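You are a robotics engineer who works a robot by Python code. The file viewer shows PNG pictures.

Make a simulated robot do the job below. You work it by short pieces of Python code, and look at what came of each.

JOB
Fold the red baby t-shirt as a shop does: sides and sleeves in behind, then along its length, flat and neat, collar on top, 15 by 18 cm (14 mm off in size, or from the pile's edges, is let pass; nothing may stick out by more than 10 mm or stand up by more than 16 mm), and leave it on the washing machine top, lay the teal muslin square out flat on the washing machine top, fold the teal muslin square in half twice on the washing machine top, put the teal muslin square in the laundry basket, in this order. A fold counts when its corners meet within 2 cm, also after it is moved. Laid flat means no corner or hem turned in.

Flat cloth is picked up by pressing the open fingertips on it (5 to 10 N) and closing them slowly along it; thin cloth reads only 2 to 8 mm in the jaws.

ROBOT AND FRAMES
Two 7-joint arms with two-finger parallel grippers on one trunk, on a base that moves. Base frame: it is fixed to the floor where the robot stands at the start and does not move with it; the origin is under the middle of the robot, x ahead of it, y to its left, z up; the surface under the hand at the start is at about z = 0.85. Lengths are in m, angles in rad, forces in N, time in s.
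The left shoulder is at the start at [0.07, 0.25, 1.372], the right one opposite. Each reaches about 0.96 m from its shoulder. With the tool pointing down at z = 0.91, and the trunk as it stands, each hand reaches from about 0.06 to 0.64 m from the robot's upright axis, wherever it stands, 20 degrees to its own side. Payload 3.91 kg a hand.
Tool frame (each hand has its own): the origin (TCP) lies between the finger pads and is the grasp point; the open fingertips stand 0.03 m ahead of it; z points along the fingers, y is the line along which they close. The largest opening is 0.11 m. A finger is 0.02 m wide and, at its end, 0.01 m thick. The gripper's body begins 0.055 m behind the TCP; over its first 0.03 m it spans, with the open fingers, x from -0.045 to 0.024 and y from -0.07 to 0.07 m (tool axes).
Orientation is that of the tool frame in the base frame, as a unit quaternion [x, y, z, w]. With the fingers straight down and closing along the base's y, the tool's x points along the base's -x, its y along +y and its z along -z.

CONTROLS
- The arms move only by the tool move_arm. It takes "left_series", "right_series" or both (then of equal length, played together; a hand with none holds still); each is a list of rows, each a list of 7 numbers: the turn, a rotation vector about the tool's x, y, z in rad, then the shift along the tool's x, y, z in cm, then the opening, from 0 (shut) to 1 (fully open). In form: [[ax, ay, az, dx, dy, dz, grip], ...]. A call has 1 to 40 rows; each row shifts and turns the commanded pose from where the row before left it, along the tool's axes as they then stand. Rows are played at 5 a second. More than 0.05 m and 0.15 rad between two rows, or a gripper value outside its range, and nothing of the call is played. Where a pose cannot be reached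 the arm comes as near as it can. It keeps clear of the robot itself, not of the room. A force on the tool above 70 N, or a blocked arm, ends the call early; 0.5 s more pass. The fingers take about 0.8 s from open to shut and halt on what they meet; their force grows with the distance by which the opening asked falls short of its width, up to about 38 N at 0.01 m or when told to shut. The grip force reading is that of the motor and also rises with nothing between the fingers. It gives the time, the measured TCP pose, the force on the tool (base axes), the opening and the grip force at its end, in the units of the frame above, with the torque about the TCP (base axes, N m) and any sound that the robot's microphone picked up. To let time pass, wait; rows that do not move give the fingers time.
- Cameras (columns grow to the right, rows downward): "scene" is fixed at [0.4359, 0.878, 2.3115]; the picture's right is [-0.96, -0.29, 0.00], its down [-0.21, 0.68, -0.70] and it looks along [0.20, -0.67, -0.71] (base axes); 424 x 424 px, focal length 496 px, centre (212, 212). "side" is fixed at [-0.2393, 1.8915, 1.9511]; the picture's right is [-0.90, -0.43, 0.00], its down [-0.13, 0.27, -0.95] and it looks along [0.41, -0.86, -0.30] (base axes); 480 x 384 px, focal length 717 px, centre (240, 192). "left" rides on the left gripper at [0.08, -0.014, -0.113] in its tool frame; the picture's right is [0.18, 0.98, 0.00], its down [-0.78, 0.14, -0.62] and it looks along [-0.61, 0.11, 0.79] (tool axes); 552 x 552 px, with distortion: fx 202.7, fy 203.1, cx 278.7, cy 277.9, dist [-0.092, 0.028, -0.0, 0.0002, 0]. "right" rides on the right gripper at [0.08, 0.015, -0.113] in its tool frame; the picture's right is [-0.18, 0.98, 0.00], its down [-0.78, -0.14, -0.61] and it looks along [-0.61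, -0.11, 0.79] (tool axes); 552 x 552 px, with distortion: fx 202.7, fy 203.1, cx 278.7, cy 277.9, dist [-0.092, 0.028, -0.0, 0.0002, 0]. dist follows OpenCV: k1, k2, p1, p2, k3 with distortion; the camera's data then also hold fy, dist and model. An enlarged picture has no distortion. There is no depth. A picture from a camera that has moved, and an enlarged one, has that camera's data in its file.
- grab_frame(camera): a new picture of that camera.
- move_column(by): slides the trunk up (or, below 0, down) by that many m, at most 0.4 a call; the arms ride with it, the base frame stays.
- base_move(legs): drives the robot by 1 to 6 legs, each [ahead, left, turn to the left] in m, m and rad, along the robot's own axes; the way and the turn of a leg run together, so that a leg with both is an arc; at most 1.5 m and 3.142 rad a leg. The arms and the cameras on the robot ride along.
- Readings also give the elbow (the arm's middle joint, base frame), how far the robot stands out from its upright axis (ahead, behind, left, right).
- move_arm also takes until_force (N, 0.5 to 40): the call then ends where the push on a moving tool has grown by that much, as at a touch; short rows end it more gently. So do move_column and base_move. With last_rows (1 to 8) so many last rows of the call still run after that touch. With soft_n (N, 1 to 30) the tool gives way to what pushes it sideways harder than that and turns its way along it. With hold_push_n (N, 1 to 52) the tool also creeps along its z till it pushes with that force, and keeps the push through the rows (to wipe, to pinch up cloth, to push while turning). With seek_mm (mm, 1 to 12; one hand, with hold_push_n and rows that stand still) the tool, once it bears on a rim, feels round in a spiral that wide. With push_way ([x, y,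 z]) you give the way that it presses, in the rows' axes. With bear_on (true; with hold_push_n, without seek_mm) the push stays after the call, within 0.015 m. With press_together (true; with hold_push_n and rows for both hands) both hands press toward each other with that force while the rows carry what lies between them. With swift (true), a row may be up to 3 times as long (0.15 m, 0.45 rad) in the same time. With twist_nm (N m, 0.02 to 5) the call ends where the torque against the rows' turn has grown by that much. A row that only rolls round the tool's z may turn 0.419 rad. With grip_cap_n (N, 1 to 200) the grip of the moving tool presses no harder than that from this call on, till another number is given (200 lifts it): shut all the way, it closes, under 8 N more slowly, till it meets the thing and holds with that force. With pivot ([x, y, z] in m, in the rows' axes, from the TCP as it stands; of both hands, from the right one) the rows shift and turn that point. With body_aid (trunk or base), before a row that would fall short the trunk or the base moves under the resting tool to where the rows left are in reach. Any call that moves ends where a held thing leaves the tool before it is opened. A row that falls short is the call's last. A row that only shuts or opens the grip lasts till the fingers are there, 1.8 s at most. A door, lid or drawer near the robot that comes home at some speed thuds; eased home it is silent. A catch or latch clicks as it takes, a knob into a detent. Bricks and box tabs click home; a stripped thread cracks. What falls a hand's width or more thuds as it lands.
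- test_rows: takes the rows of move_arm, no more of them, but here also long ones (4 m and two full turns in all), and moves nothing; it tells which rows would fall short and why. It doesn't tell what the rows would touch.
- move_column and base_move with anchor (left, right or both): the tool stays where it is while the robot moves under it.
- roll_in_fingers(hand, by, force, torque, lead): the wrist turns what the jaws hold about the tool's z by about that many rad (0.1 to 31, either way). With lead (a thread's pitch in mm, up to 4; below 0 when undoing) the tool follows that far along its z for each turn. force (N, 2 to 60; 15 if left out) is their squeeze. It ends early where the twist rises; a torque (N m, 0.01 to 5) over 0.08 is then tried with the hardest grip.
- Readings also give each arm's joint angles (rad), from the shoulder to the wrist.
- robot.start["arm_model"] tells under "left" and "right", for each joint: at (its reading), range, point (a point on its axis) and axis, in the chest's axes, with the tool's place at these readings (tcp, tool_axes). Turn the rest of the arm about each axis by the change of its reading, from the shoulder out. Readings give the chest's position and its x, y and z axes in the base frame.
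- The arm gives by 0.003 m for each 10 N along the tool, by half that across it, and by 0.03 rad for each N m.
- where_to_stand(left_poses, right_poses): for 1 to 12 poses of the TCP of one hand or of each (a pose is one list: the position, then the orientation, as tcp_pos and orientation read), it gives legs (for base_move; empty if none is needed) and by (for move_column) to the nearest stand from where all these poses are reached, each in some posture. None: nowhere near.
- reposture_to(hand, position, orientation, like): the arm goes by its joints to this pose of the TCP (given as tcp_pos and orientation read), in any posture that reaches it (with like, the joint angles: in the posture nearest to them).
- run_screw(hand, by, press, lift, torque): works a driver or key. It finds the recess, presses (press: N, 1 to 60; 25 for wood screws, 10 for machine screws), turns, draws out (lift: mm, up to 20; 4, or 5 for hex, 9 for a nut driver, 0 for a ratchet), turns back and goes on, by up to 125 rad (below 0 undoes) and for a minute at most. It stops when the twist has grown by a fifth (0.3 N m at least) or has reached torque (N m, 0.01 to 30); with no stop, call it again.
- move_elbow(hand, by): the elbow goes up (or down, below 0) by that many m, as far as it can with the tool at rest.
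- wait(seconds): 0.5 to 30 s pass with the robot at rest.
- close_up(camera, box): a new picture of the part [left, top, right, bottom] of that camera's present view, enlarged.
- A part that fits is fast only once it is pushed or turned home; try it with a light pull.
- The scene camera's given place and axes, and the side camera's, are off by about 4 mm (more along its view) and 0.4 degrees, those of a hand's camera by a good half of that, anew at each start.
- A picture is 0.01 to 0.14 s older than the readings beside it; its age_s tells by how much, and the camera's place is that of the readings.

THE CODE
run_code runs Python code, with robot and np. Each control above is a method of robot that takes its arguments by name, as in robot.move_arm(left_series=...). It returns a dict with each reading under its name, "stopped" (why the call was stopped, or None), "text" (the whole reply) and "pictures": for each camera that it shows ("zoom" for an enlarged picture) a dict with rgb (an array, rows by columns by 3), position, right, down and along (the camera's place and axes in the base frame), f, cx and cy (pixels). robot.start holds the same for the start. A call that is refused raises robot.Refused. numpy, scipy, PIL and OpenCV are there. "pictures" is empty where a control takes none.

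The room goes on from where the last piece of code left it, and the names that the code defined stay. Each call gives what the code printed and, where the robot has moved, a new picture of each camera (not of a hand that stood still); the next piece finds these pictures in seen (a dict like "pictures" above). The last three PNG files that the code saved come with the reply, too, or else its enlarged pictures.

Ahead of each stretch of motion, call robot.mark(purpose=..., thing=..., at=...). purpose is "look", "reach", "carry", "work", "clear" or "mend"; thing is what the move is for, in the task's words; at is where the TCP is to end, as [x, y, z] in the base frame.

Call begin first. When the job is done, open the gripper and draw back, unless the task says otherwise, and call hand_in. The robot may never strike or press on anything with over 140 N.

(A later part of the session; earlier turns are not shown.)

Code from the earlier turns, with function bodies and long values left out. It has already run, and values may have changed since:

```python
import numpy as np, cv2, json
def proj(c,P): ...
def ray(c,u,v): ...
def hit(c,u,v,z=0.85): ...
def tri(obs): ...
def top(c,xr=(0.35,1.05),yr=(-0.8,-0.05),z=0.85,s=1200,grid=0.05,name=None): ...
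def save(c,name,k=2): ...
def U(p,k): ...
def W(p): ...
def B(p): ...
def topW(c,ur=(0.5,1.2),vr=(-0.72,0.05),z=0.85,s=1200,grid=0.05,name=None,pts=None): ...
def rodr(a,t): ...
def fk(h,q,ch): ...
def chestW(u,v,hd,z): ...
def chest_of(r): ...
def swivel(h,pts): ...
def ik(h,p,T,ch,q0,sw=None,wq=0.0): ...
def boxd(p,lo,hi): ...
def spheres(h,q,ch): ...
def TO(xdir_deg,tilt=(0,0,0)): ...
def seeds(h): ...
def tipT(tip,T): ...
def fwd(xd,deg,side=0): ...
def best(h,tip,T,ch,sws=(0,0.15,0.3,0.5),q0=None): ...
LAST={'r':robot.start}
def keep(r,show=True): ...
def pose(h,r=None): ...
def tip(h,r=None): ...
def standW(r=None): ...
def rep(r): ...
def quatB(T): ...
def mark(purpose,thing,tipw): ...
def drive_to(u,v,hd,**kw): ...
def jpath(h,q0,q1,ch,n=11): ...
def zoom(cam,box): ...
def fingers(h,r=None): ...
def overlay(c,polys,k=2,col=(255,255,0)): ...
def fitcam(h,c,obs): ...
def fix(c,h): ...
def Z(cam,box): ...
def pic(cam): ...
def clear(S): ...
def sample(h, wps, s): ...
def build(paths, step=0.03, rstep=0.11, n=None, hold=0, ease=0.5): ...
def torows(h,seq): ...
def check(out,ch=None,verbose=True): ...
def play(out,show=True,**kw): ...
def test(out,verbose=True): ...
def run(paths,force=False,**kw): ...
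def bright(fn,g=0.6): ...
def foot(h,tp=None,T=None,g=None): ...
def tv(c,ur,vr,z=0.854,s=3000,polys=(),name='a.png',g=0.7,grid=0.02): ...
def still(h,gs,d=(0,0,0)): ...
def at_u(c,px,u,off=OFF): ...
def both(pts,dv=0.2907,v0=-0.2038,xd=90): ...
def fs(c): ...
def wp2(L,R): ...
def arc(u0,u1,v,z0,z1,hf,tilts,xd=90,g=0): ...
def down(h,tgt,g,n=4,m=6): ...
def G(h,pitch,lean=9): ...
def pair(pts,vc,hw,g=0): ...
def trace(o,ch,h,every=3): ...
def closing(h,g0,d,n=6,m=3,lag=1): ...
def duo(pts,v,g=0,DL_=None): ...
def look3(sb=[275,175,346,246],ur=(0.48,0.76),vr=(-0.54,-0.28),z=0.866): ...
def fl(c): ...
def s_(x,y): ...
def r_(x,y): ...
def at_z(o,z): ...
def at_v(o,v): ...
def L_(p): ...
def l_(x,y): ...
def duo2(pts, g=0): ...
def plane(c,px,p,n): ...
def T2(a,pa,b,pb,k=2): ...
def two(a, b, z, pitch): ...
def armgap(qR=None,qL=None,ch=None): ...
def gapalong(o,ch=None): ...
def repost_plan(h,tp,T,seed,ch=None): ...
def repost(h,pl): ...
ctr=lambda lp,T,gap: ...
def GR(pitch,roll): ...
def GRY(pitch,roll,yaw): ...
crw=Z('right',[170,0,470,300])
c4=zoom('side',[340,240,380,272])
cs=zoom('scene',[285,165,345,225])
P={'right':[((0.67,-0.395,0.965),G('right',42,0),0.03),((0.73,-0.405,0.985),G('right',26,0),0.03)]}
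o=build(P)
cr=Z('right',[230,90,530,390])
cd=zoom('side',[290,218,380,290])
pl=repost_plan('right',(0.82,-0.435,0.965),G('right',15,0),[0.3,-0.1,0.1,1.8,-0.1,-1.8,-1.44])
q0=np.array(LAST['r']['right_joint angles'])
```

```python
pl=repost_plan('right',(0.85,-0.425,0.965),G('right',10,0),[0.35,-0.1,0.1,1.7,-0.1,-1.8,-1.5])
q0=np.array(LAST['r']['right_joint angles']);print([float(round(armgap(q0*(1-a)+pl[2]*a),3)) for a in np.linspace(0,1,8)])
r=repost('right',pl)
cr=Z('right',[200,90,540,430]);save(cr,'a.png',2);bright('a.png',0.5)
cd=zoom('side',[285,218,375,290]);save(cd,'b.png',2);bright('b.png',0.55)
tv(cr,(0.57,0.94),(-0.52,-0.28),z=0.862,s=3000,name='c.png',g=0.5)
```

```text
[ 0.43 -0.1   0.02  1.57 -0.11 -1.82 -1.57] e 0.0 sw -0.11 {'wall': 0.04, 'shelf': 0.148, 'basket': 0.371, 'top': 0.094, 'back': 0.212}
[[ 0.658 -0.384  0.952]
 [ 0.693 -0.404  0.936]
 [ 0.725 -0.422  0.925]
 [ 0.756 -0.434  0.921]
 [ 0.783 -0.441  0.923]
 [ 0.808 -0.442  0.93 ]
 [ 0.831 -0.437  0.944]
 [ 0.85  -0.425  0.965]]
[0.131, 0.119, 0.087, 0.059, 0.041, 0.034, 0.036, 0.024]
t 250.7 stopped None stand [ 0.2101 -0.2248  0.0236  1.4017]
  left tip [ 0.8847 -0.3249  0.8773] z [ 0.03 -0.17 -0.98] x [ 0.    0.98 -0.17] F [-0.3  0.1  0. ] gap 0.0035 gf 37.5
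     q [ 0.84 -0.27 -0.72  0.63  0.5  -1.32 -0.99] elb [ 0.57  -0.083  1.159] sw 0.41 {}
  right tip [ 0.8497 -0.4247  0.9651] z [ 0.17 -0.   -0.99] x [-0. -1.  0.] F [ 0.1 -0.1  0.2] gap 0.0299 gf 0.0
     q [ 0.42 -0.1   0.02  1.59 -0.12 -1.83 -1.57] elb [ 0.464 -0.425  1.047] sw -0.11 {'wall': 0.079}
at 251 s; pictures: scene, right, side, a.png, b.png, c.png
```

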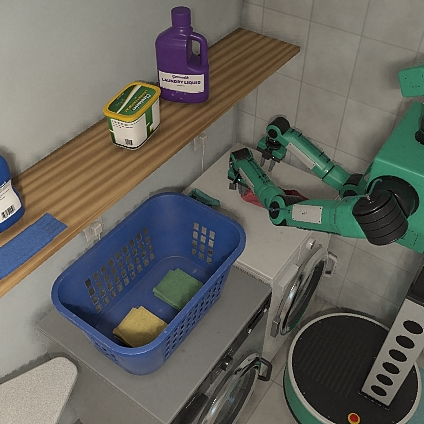

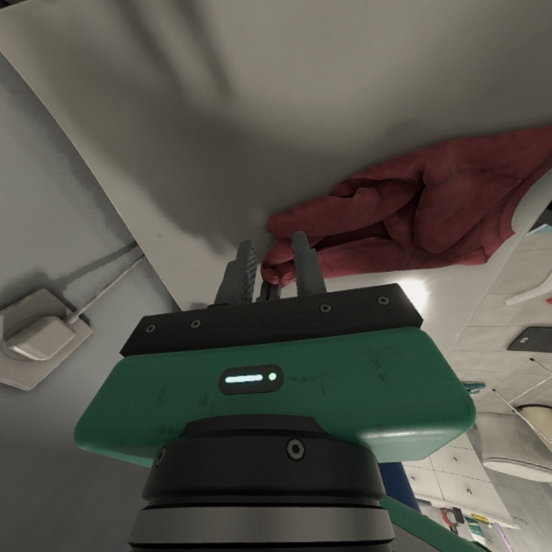

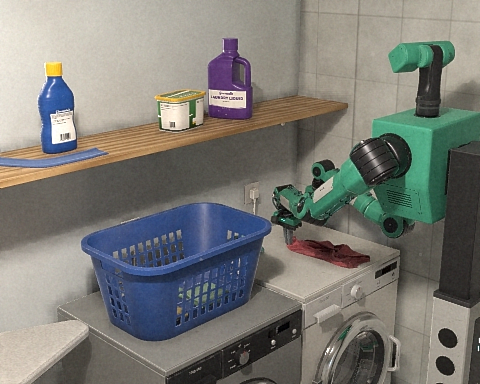

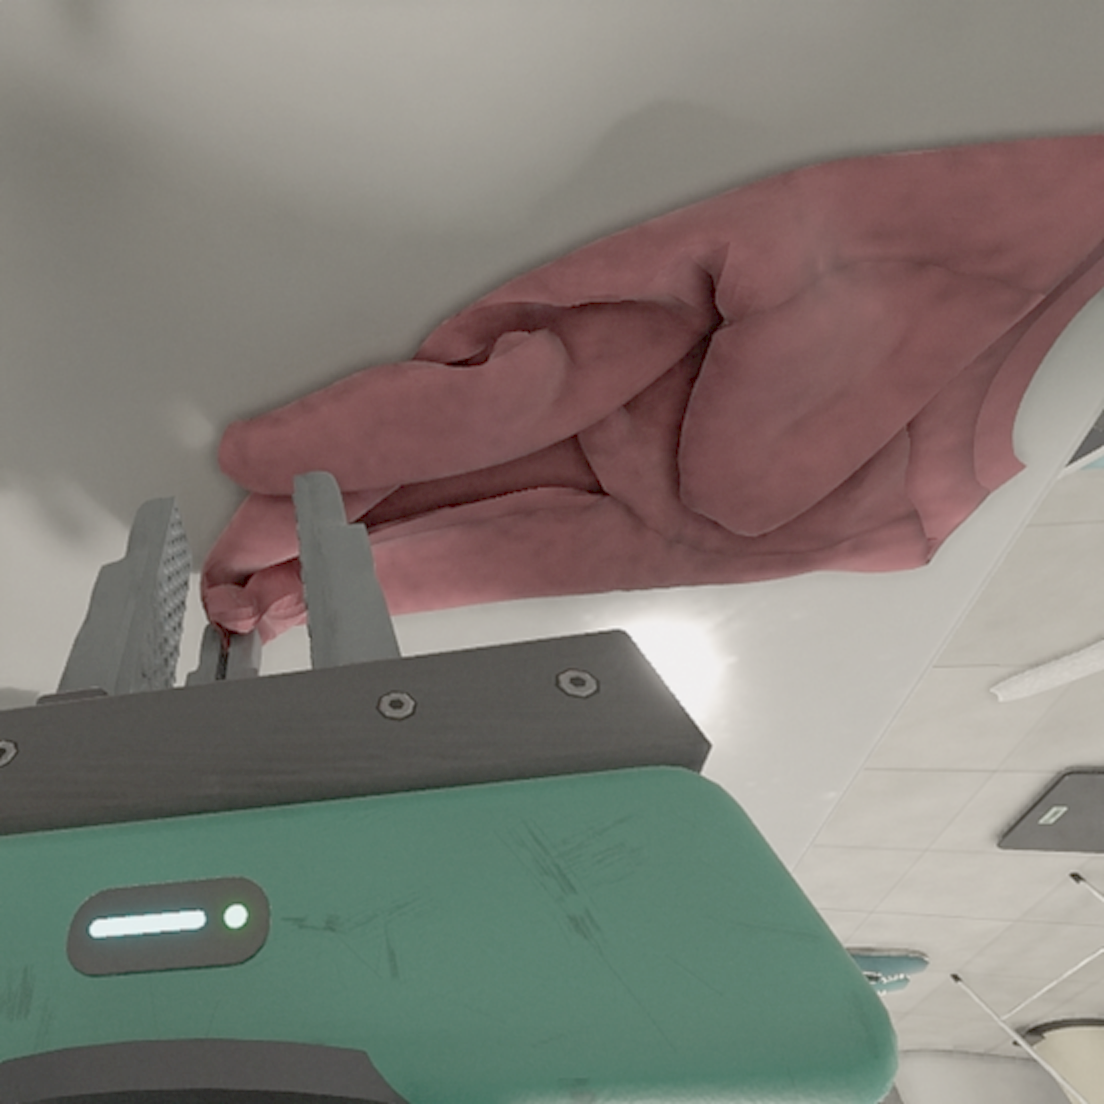

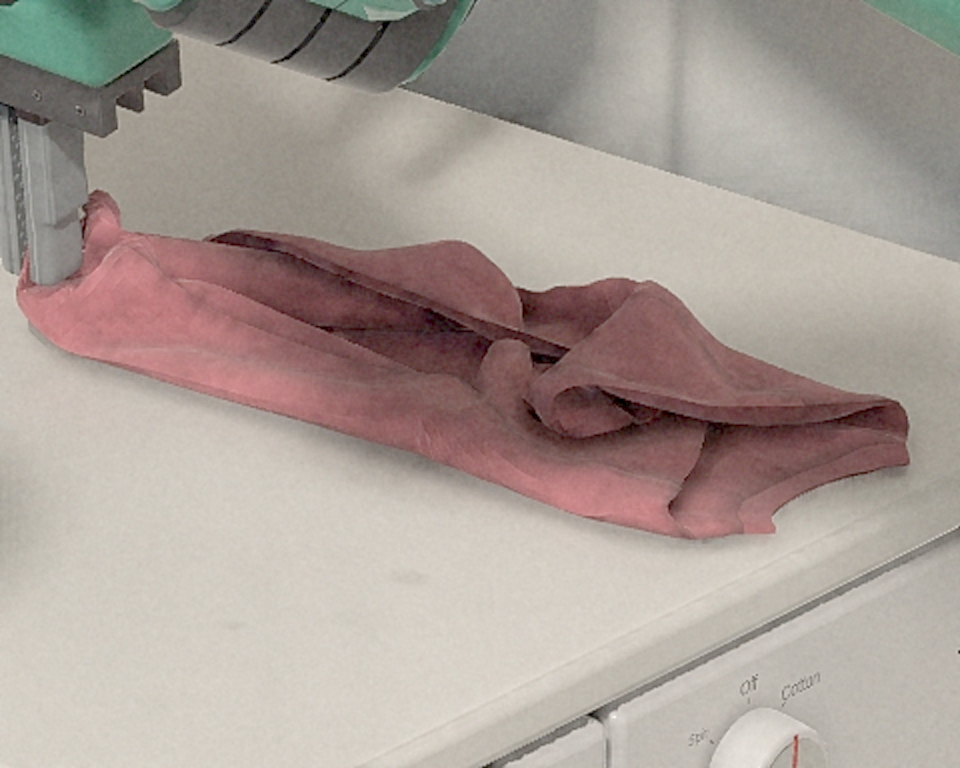

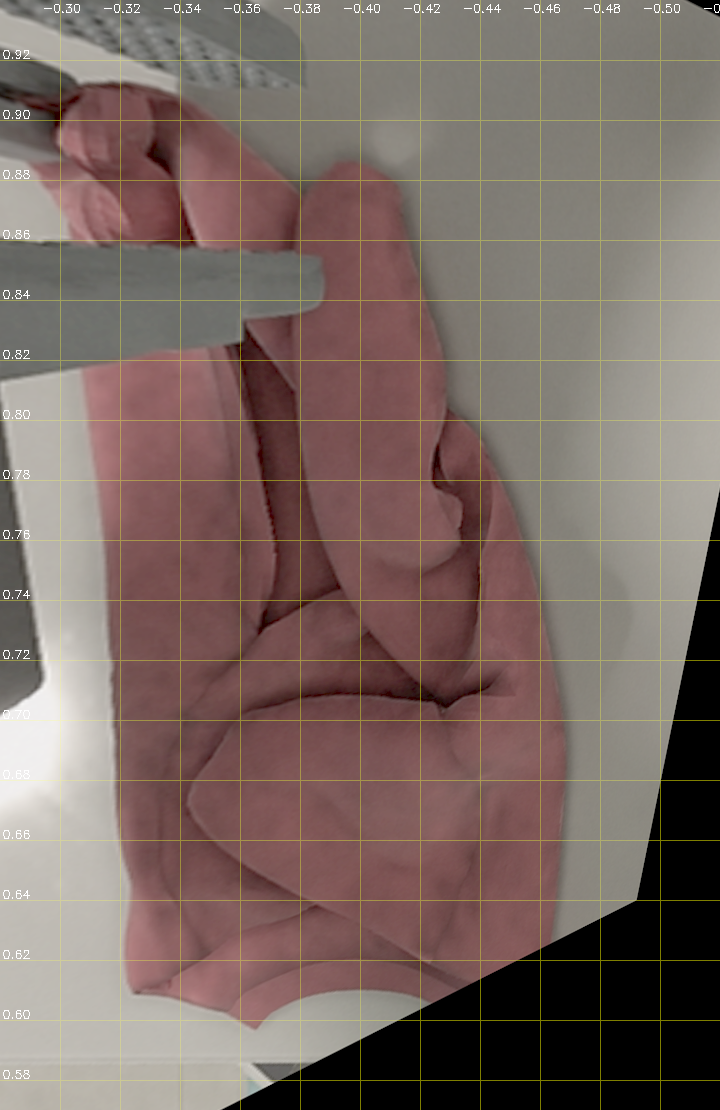

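```python
c3=Z('right',[250,180,350,280]);save(c3,'a.png',2);bright('a.png',0.45)
c4=zoom('side',[285,228,335,268]);save(c4,'b.png',2);bright('b.png',0.55)
for pt in (0,2,5):
    P={'right':[((0.858,-0.405,0.90),G('right',pt+3,3),0.03),((0.858,-0.403,0.862),G('right',pt,3),0.03),((0.91,-0.435,0.862),G('right',pt,3),0.03)]}
    o=build(P);check(o);print(gapalong(o))
```

```text
chk right 7 err 0.0000 marg [1.59 0.28 2.47 0.92 2.75 0.2  1.42] end sw -0.11 {}
[ 0.021  0.013  0.003 -0.001  0.002  0.015  0.032]
 chk right 7 err 0.0000 marg [1.58 0.28 2.48 0.97 2.75 0.21 1.41] end sw -0.11 {}
[0.021 0.013 0.004 0.    0.003 0.015 0.031]
 chk right 7 err 0.0000 marg [1.57 0.28 2.48 0.98 2.75 0.22 1.41] end sw -0.11 {}
[0.021 0.013 0.005 0.002 0.004 0.015 0.03 ]
at 251 s; pictures: a.png, b.png
```

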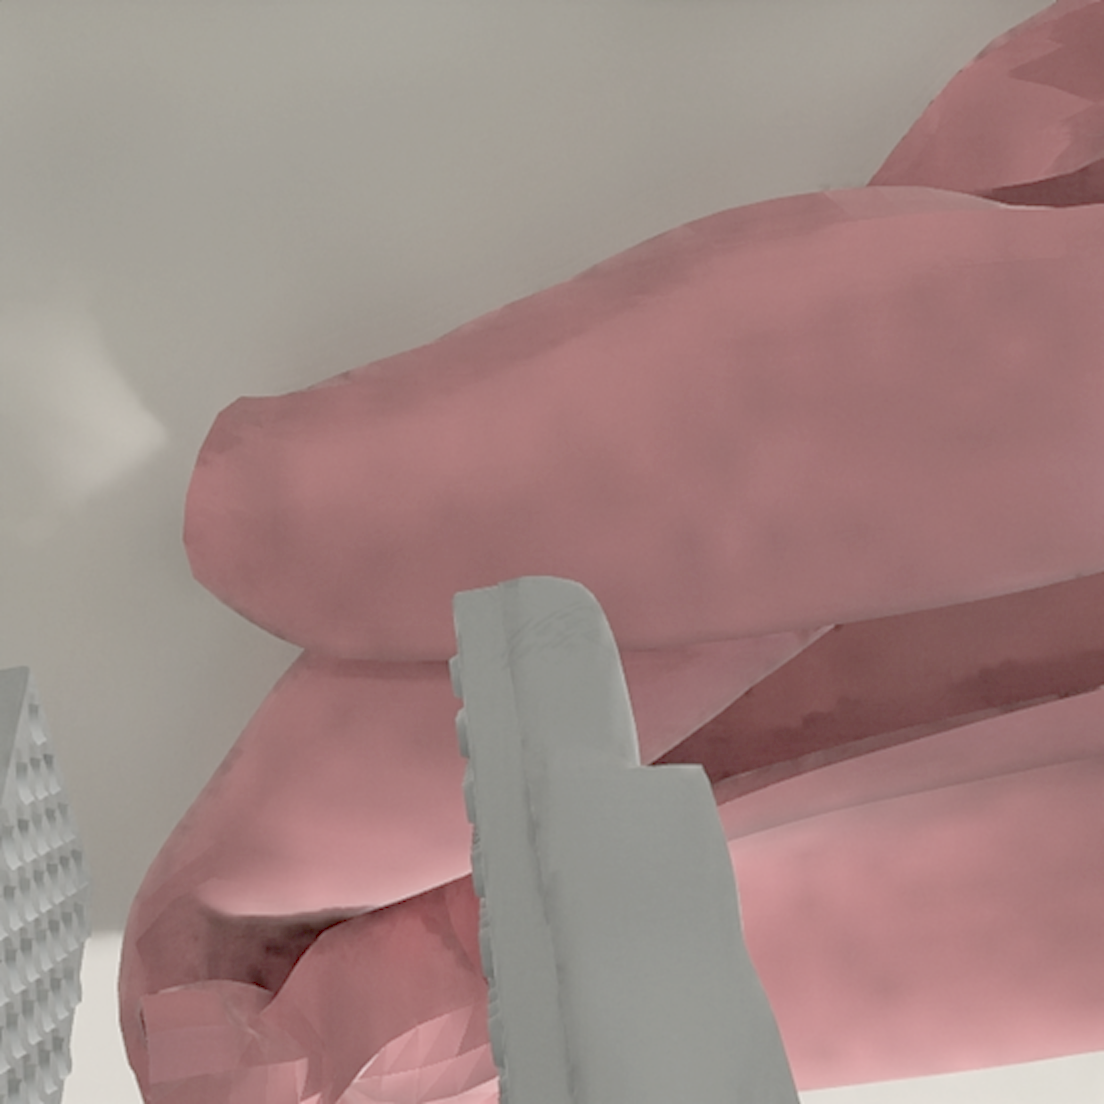

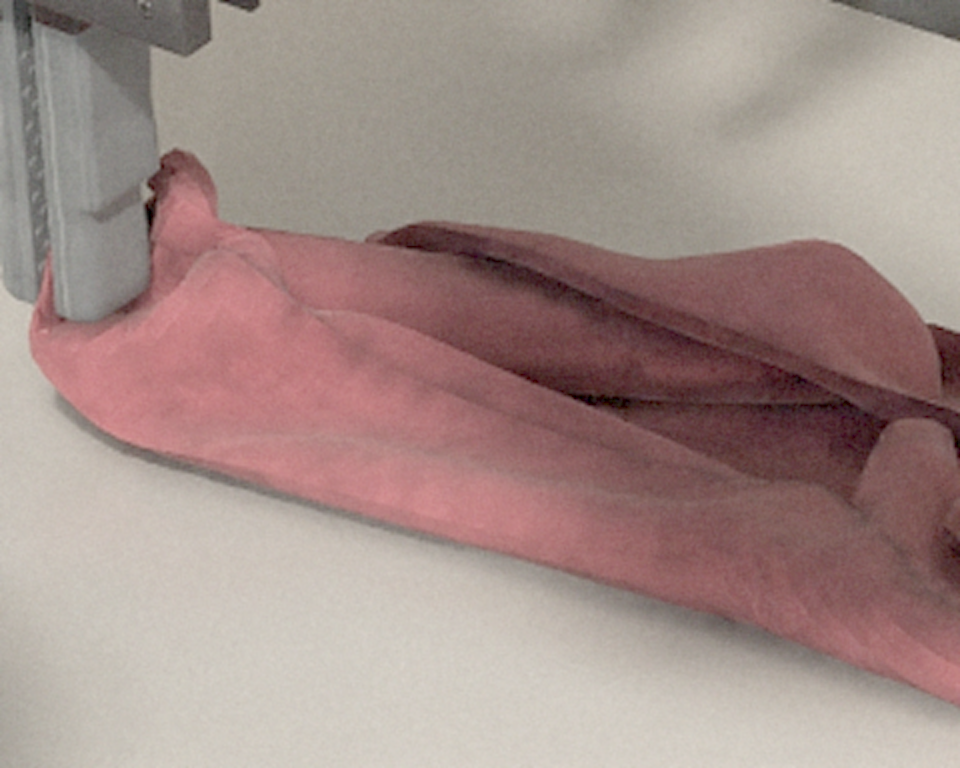

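```python
T=G('right',2,4)
r=run({'right':[((0.862,-0.412,0.91),G('right',5,4),0.012),((0.863,-0.404,0.866),T,0.012)]},step=0.02,show=False)
r=play({'right':still('right',[0.012]*6)},hold_push_n=5,show=False)
p,T=pose('right');print(tip('right'));n=10;d=np.array([0.048,-0.034,0])
r=play({'right':[(p+d*min(1,(i+1)/n)+1e-5*i,T,0.012) for i in range(n+1)]},hold_push_n=4.5)
cr=Z('right',[230,120,550,440]);save(cr,'a.png',2);bright('a.png',0.5)
cd=zoom('side',[280,215,375,291]);save(cd,'b.png',2);bright('b.png',0.55)
tv(cr,(0.57,0.96),(-0.52,-0.28),z=0.862,s=2800,name='c.png',g=0.5)
```

```text
chk right 7 err 0.0000 marg [1.58 0.29 2.5  0.98 2.76 0.2  1.42] end sw -0.15 {}
[ 0.8638 -0.4036  0.8627]
t 256.2 stopped None stand [ 0.2101 -0.2248  0.0236  1.4017]
  left tip [ 0.8848 -0.3251  0.8772] z [ 0.03 -0.17 -0.98] x [ 0.    0.98 -0.17] F [0. 0. 0.] gap 0.0035 gf 37.5
     q [ 0.84 -0.27 -0.72  0.63  0.5  -1.32 -0.99] elb [ 0.57  -0.083  1.159] sw 0.41 {}
  right tip [ 0.9121 -0.4369  0.8594] z [ 0.03  0.08 -1.  ] x [ 0.   -1.   -0.08] F [-1.2  1.1  3.6] gap 0.0119 gf 0.5
     q [ 0.61 -0.05  0.08  1.   -0.01 -1.57 -1.59] elb [ 0.53  -0.448  1.086] sw -0.09 {'wall': 0.068}
at 256 s; pictures: scene, right, side, a.png, b.png, c.png
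```

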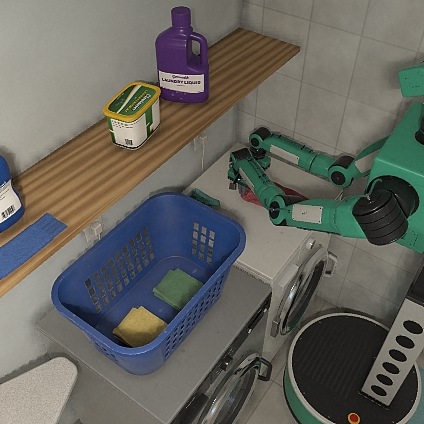

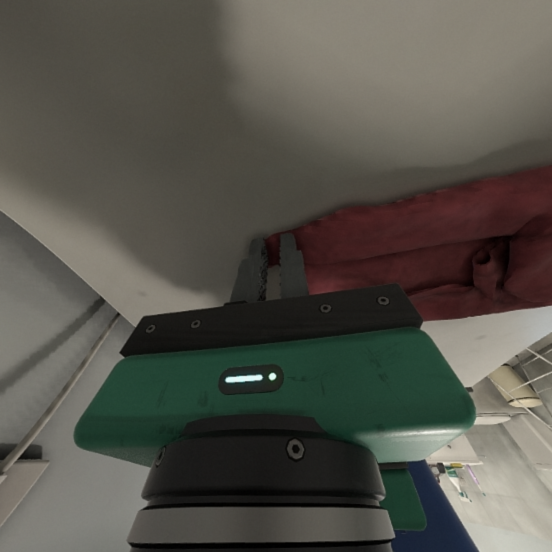

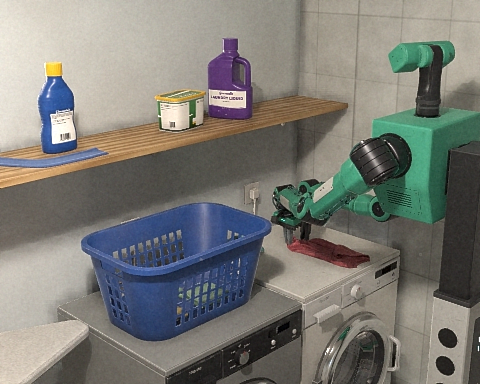

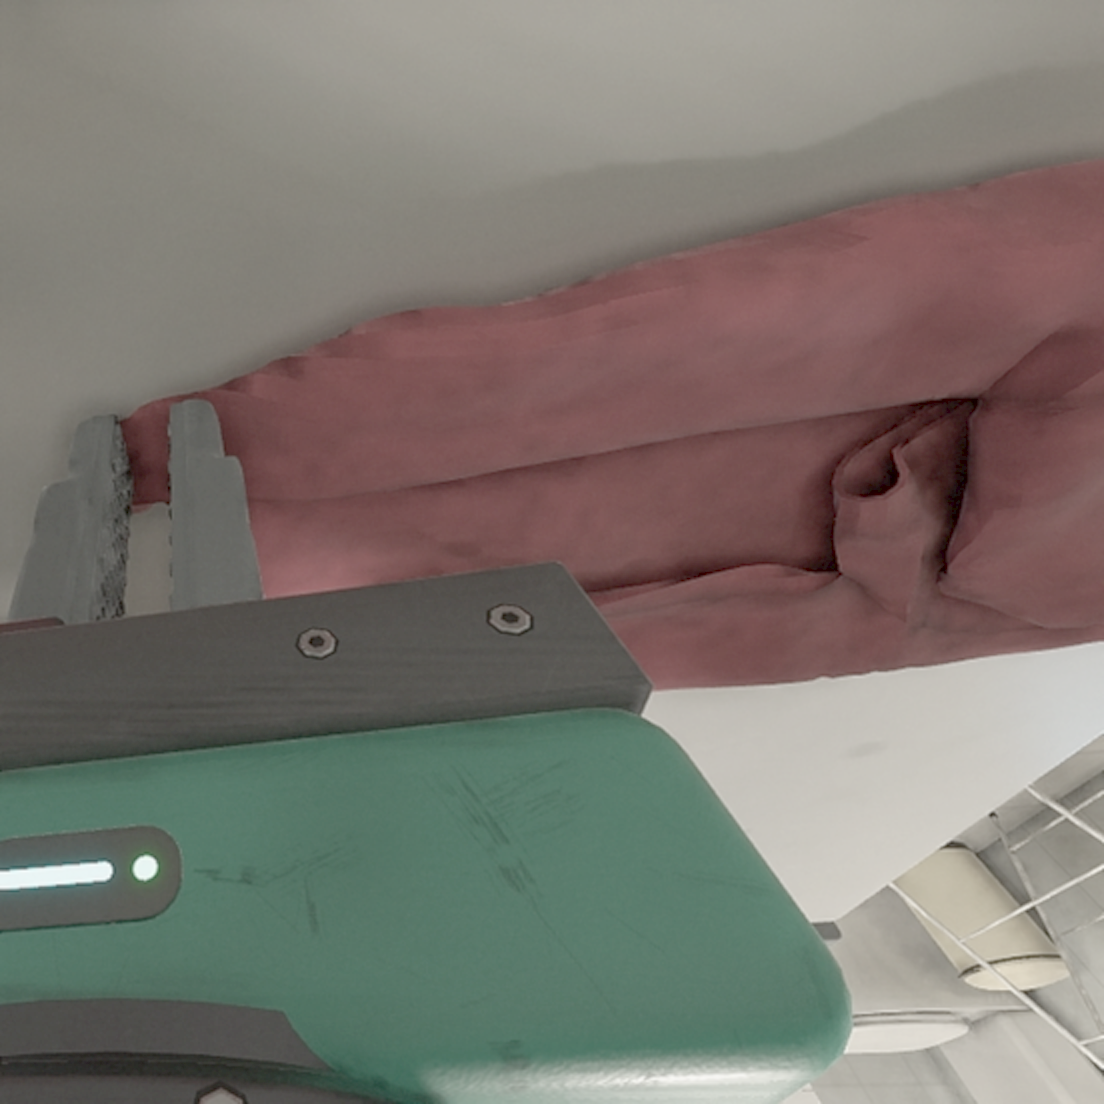

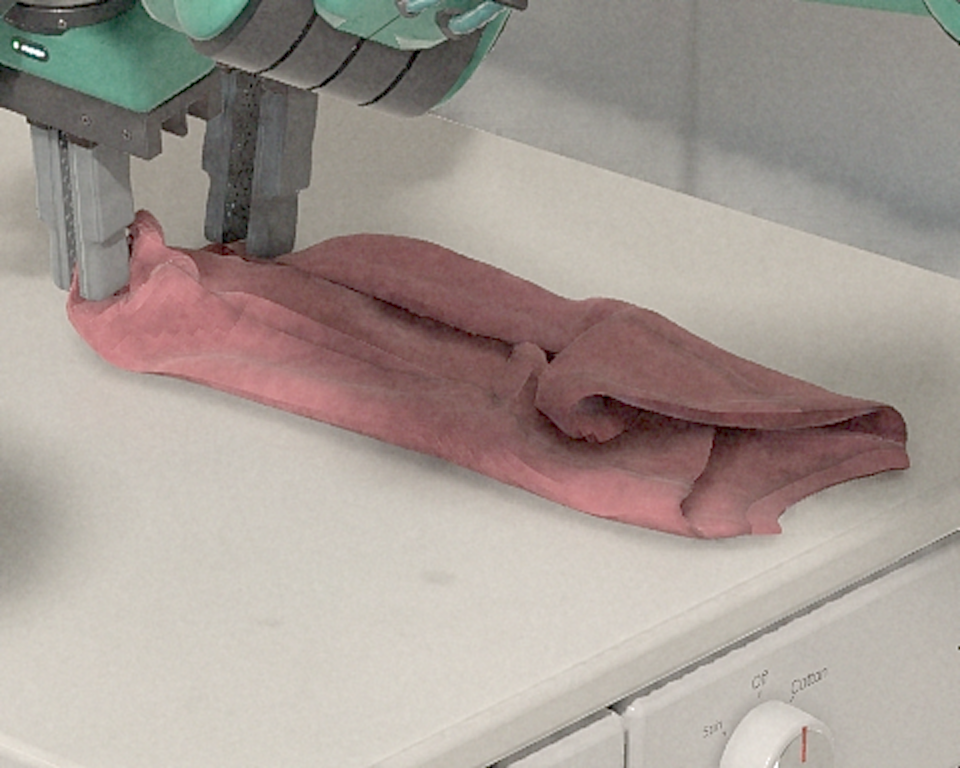

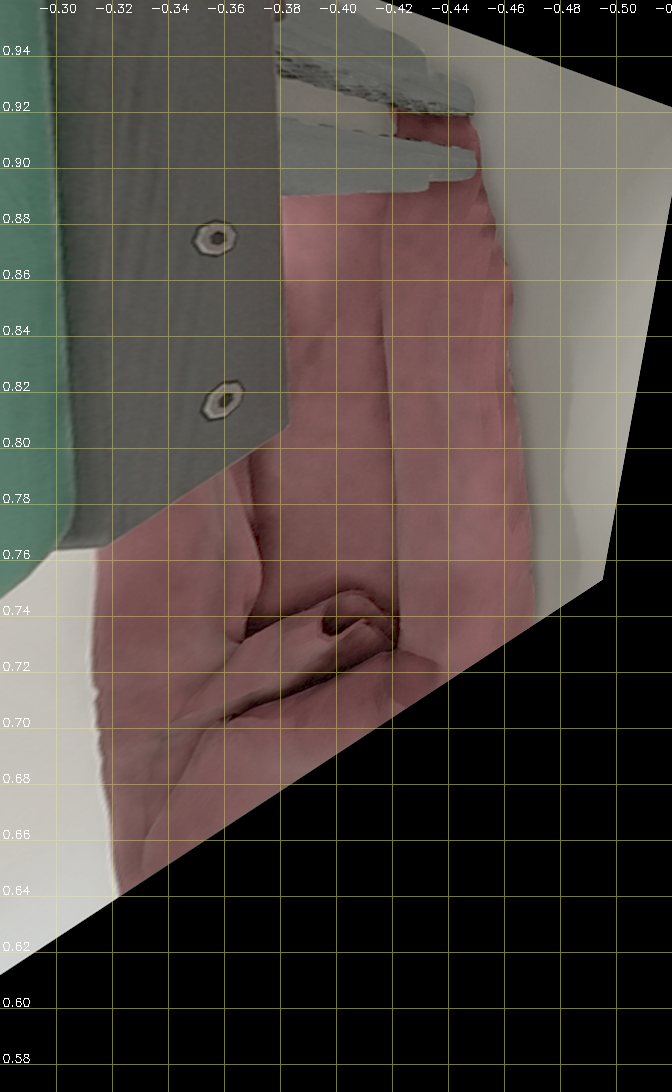

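```python
p,T=pose('right');n=4;d=np.array([0.016,0.0,0])
r=play({'right':[(p+d*min(1,(i+1)/n)+1e-5*i,T,0.012) for i in range(n+1)]},hold_push_n=4.5,show=False)
t0=tip('right')
r=run({'right':[(t0+[0,0,0.025],T,0.012),((0.88,-0.432,0.95),G('right',10,2),0.02),((0.81,-0.425,0.975),G('right',20,0),0.03)]})
cr=Z('right',[170,110,510,450]);save(cr,'a.png',2);bright('a.png',0.5)
cd=zoom('side',[280,215,375,291]);save(cd,'b.png',2);bright('b.png',0.55)
tv(cr,(0.57,0.96),(-0.52,-0.28),z=0.862,s=2800,name='c.png',g=0.5)
```

```text
chk right 8 err 0.0000 marg [1.4  0.32 2.49 0.68 2.77 0.25 1.42] end sw -0.09 {'wall': 0.067}
t 259.8 stopped None stand [ 0.2101 -0.2248  0.0236  1.4016]
  left tip [ 0.8853 -0.3251  0.8772] z [ 0.03 -0.17 -0.98] x [ 0.    0.98 -0.17] F [-0.3  0.1  0.7] gap 0.0035 gf 38.2
     q [ 0.85 -0.27 -0.72  0.62  0.5  -1.32 -0.99] elb [ 0.571 -0.084  1.16 ] sw 0.40 {}
  right tip [ 0.8093 -0.4249  0.9734] z [ 0.34 -0.   -0.94] x [ 0. -1.  0.] F [-0.3 -0.2 -0.2] gap 0.0307 gf 0.0
     q [ 0.24 -0.08 -0.03  1.84 -0.09 -1.72 -1.55] elb [ 0.396 -0.437  1.019] sw -0.08 {'wall': 0.079}
at 260 s; pictures: scene, right, side, a.png, b.png, c.png
```

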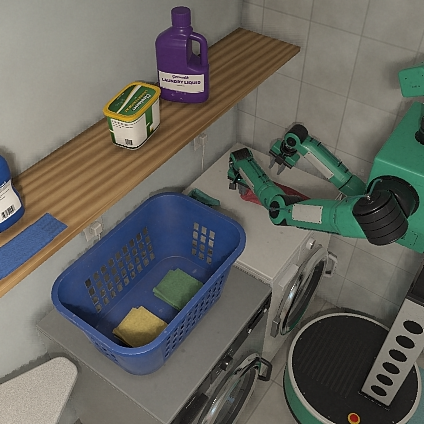

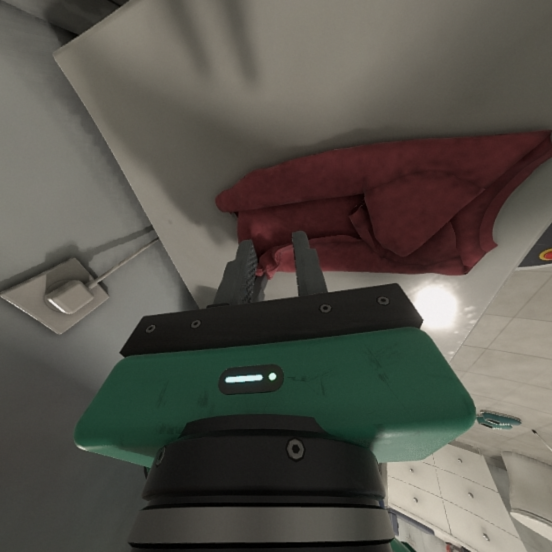

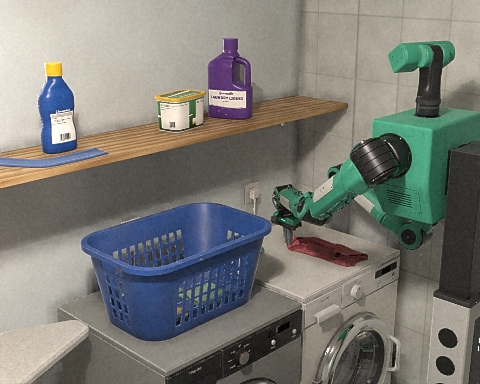

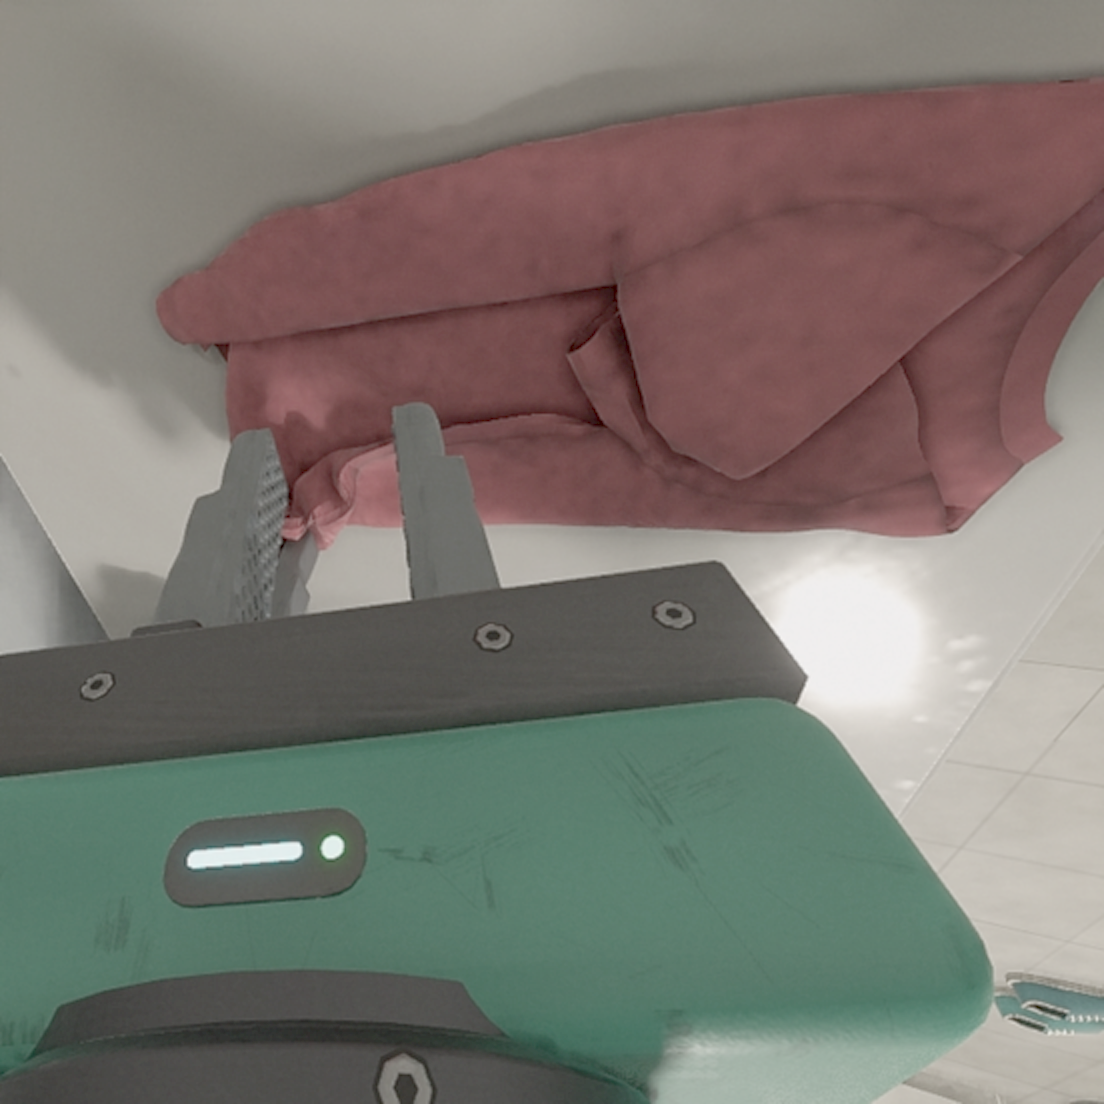

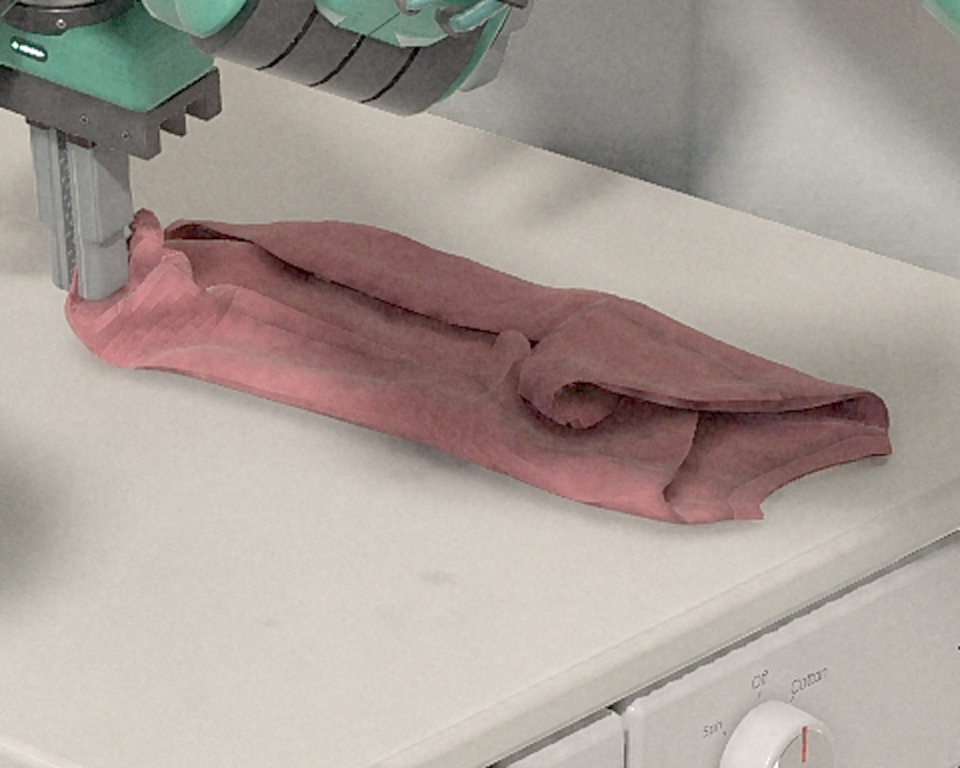

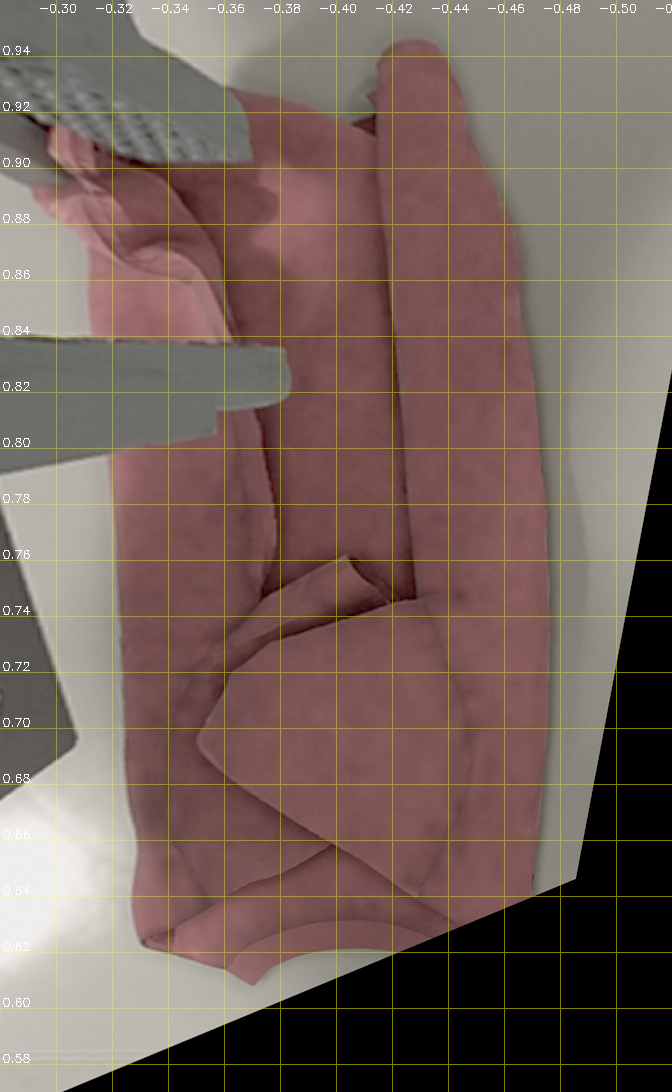

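```python
c3=Z('right',[200,180,290,270]);save(c3,'a.png',2);bright('a.png',0.45)
c4=zoom('side',[282,226,322,258]);save(c4,'b.png',2);bright('b.png',0.55)
c6=Z('left',[150,200,330,380]);save(c6,'c.png',2);bright('c.png',0.45)
print(W(c3['position']))
```

```text
[ 0.7442 -0.5035  1.1009]
at 260 s; pictures: a.png, b.png, c.png
```

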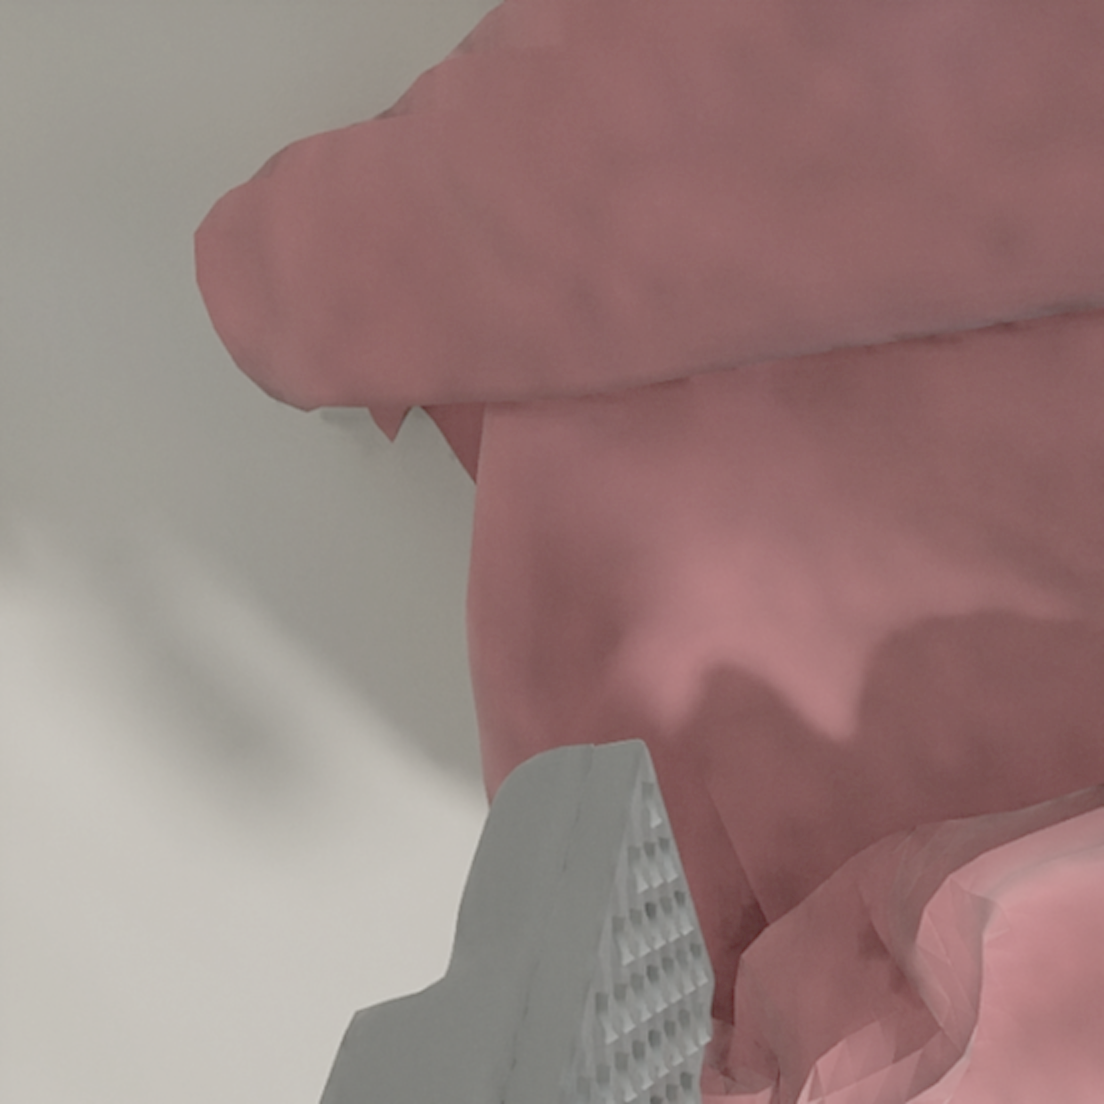

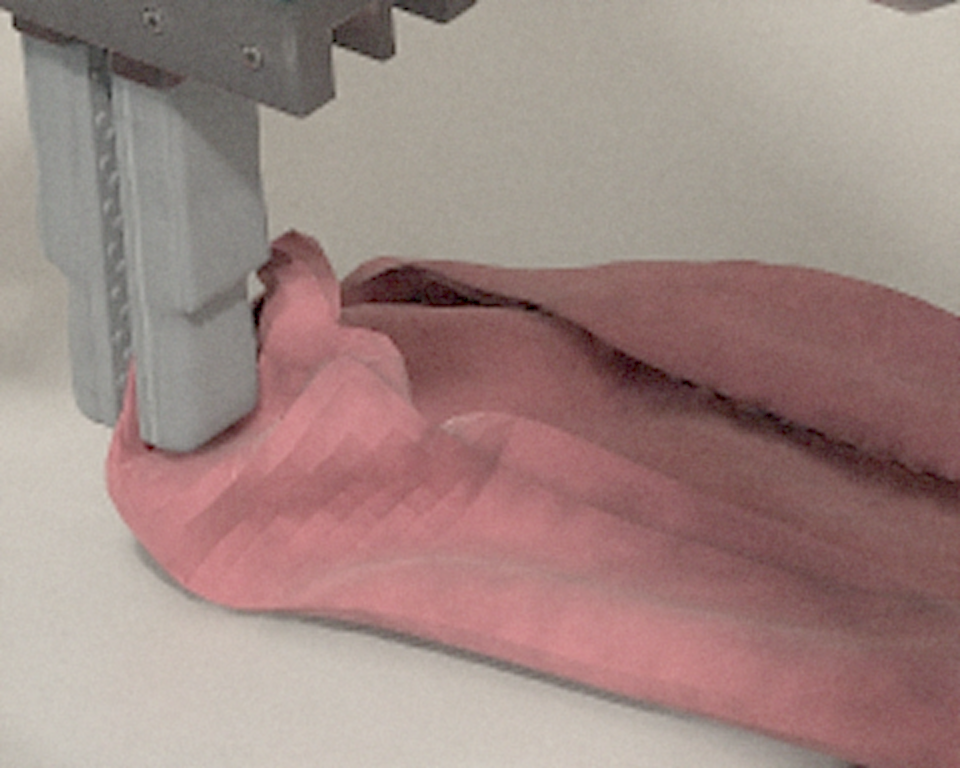

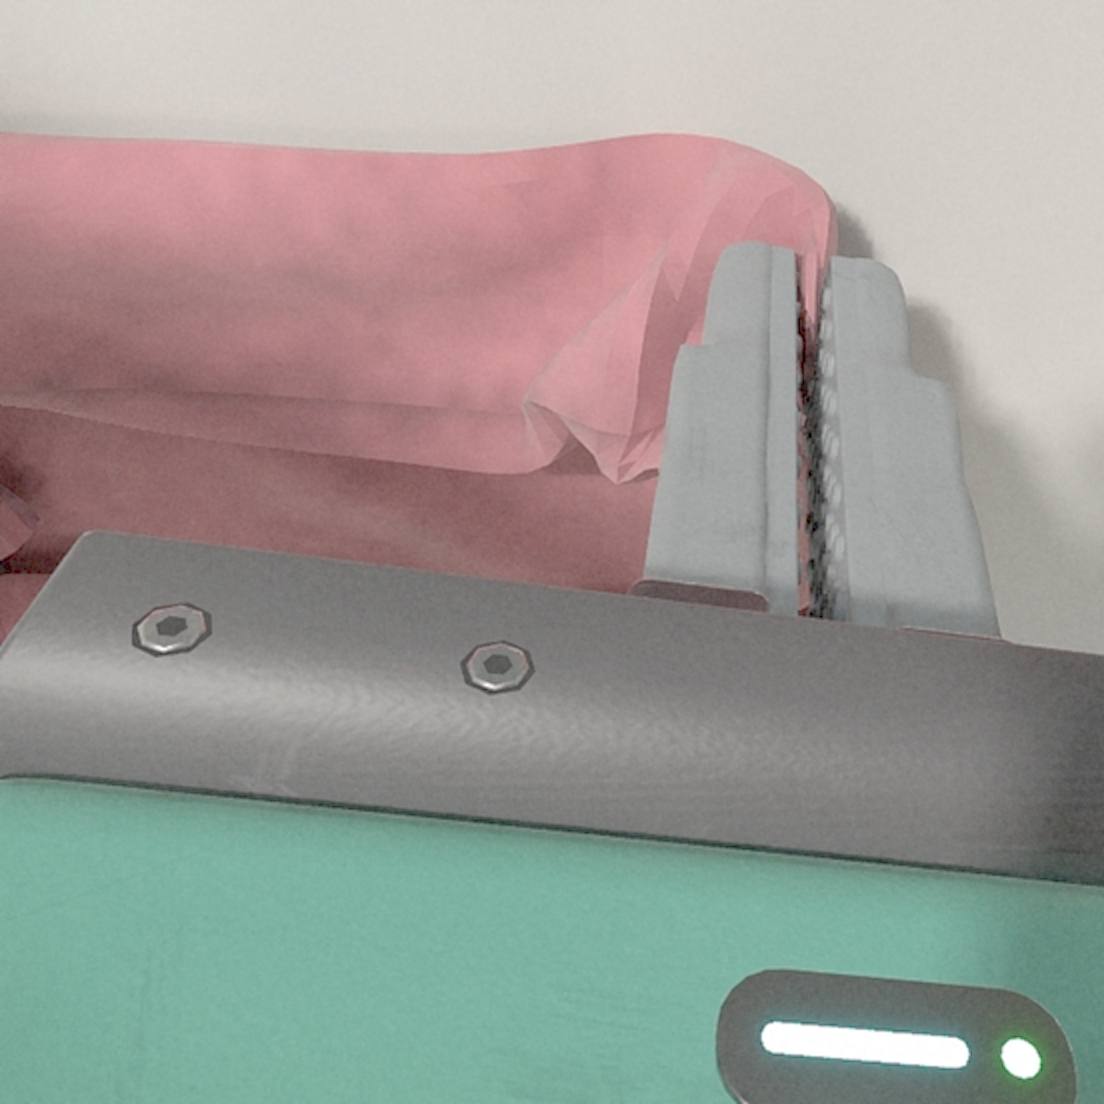

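```python
c5=Z('right',[340,160,500,320]);save(c5,'a.png',2);bright('a.png',0.45)
c4=zoom('side',[325,238,365,270]);save(c4,'b.png',2);bright('b.png',0.55)
c6=Z('left',[20,215,170,365]);save(c6,'c.png',2);bright('c.png',0.45)
C4=fs(c4);C6=fl(c6)
```

```text
at 260 s; pictures: a.png, b.png, c.png
```

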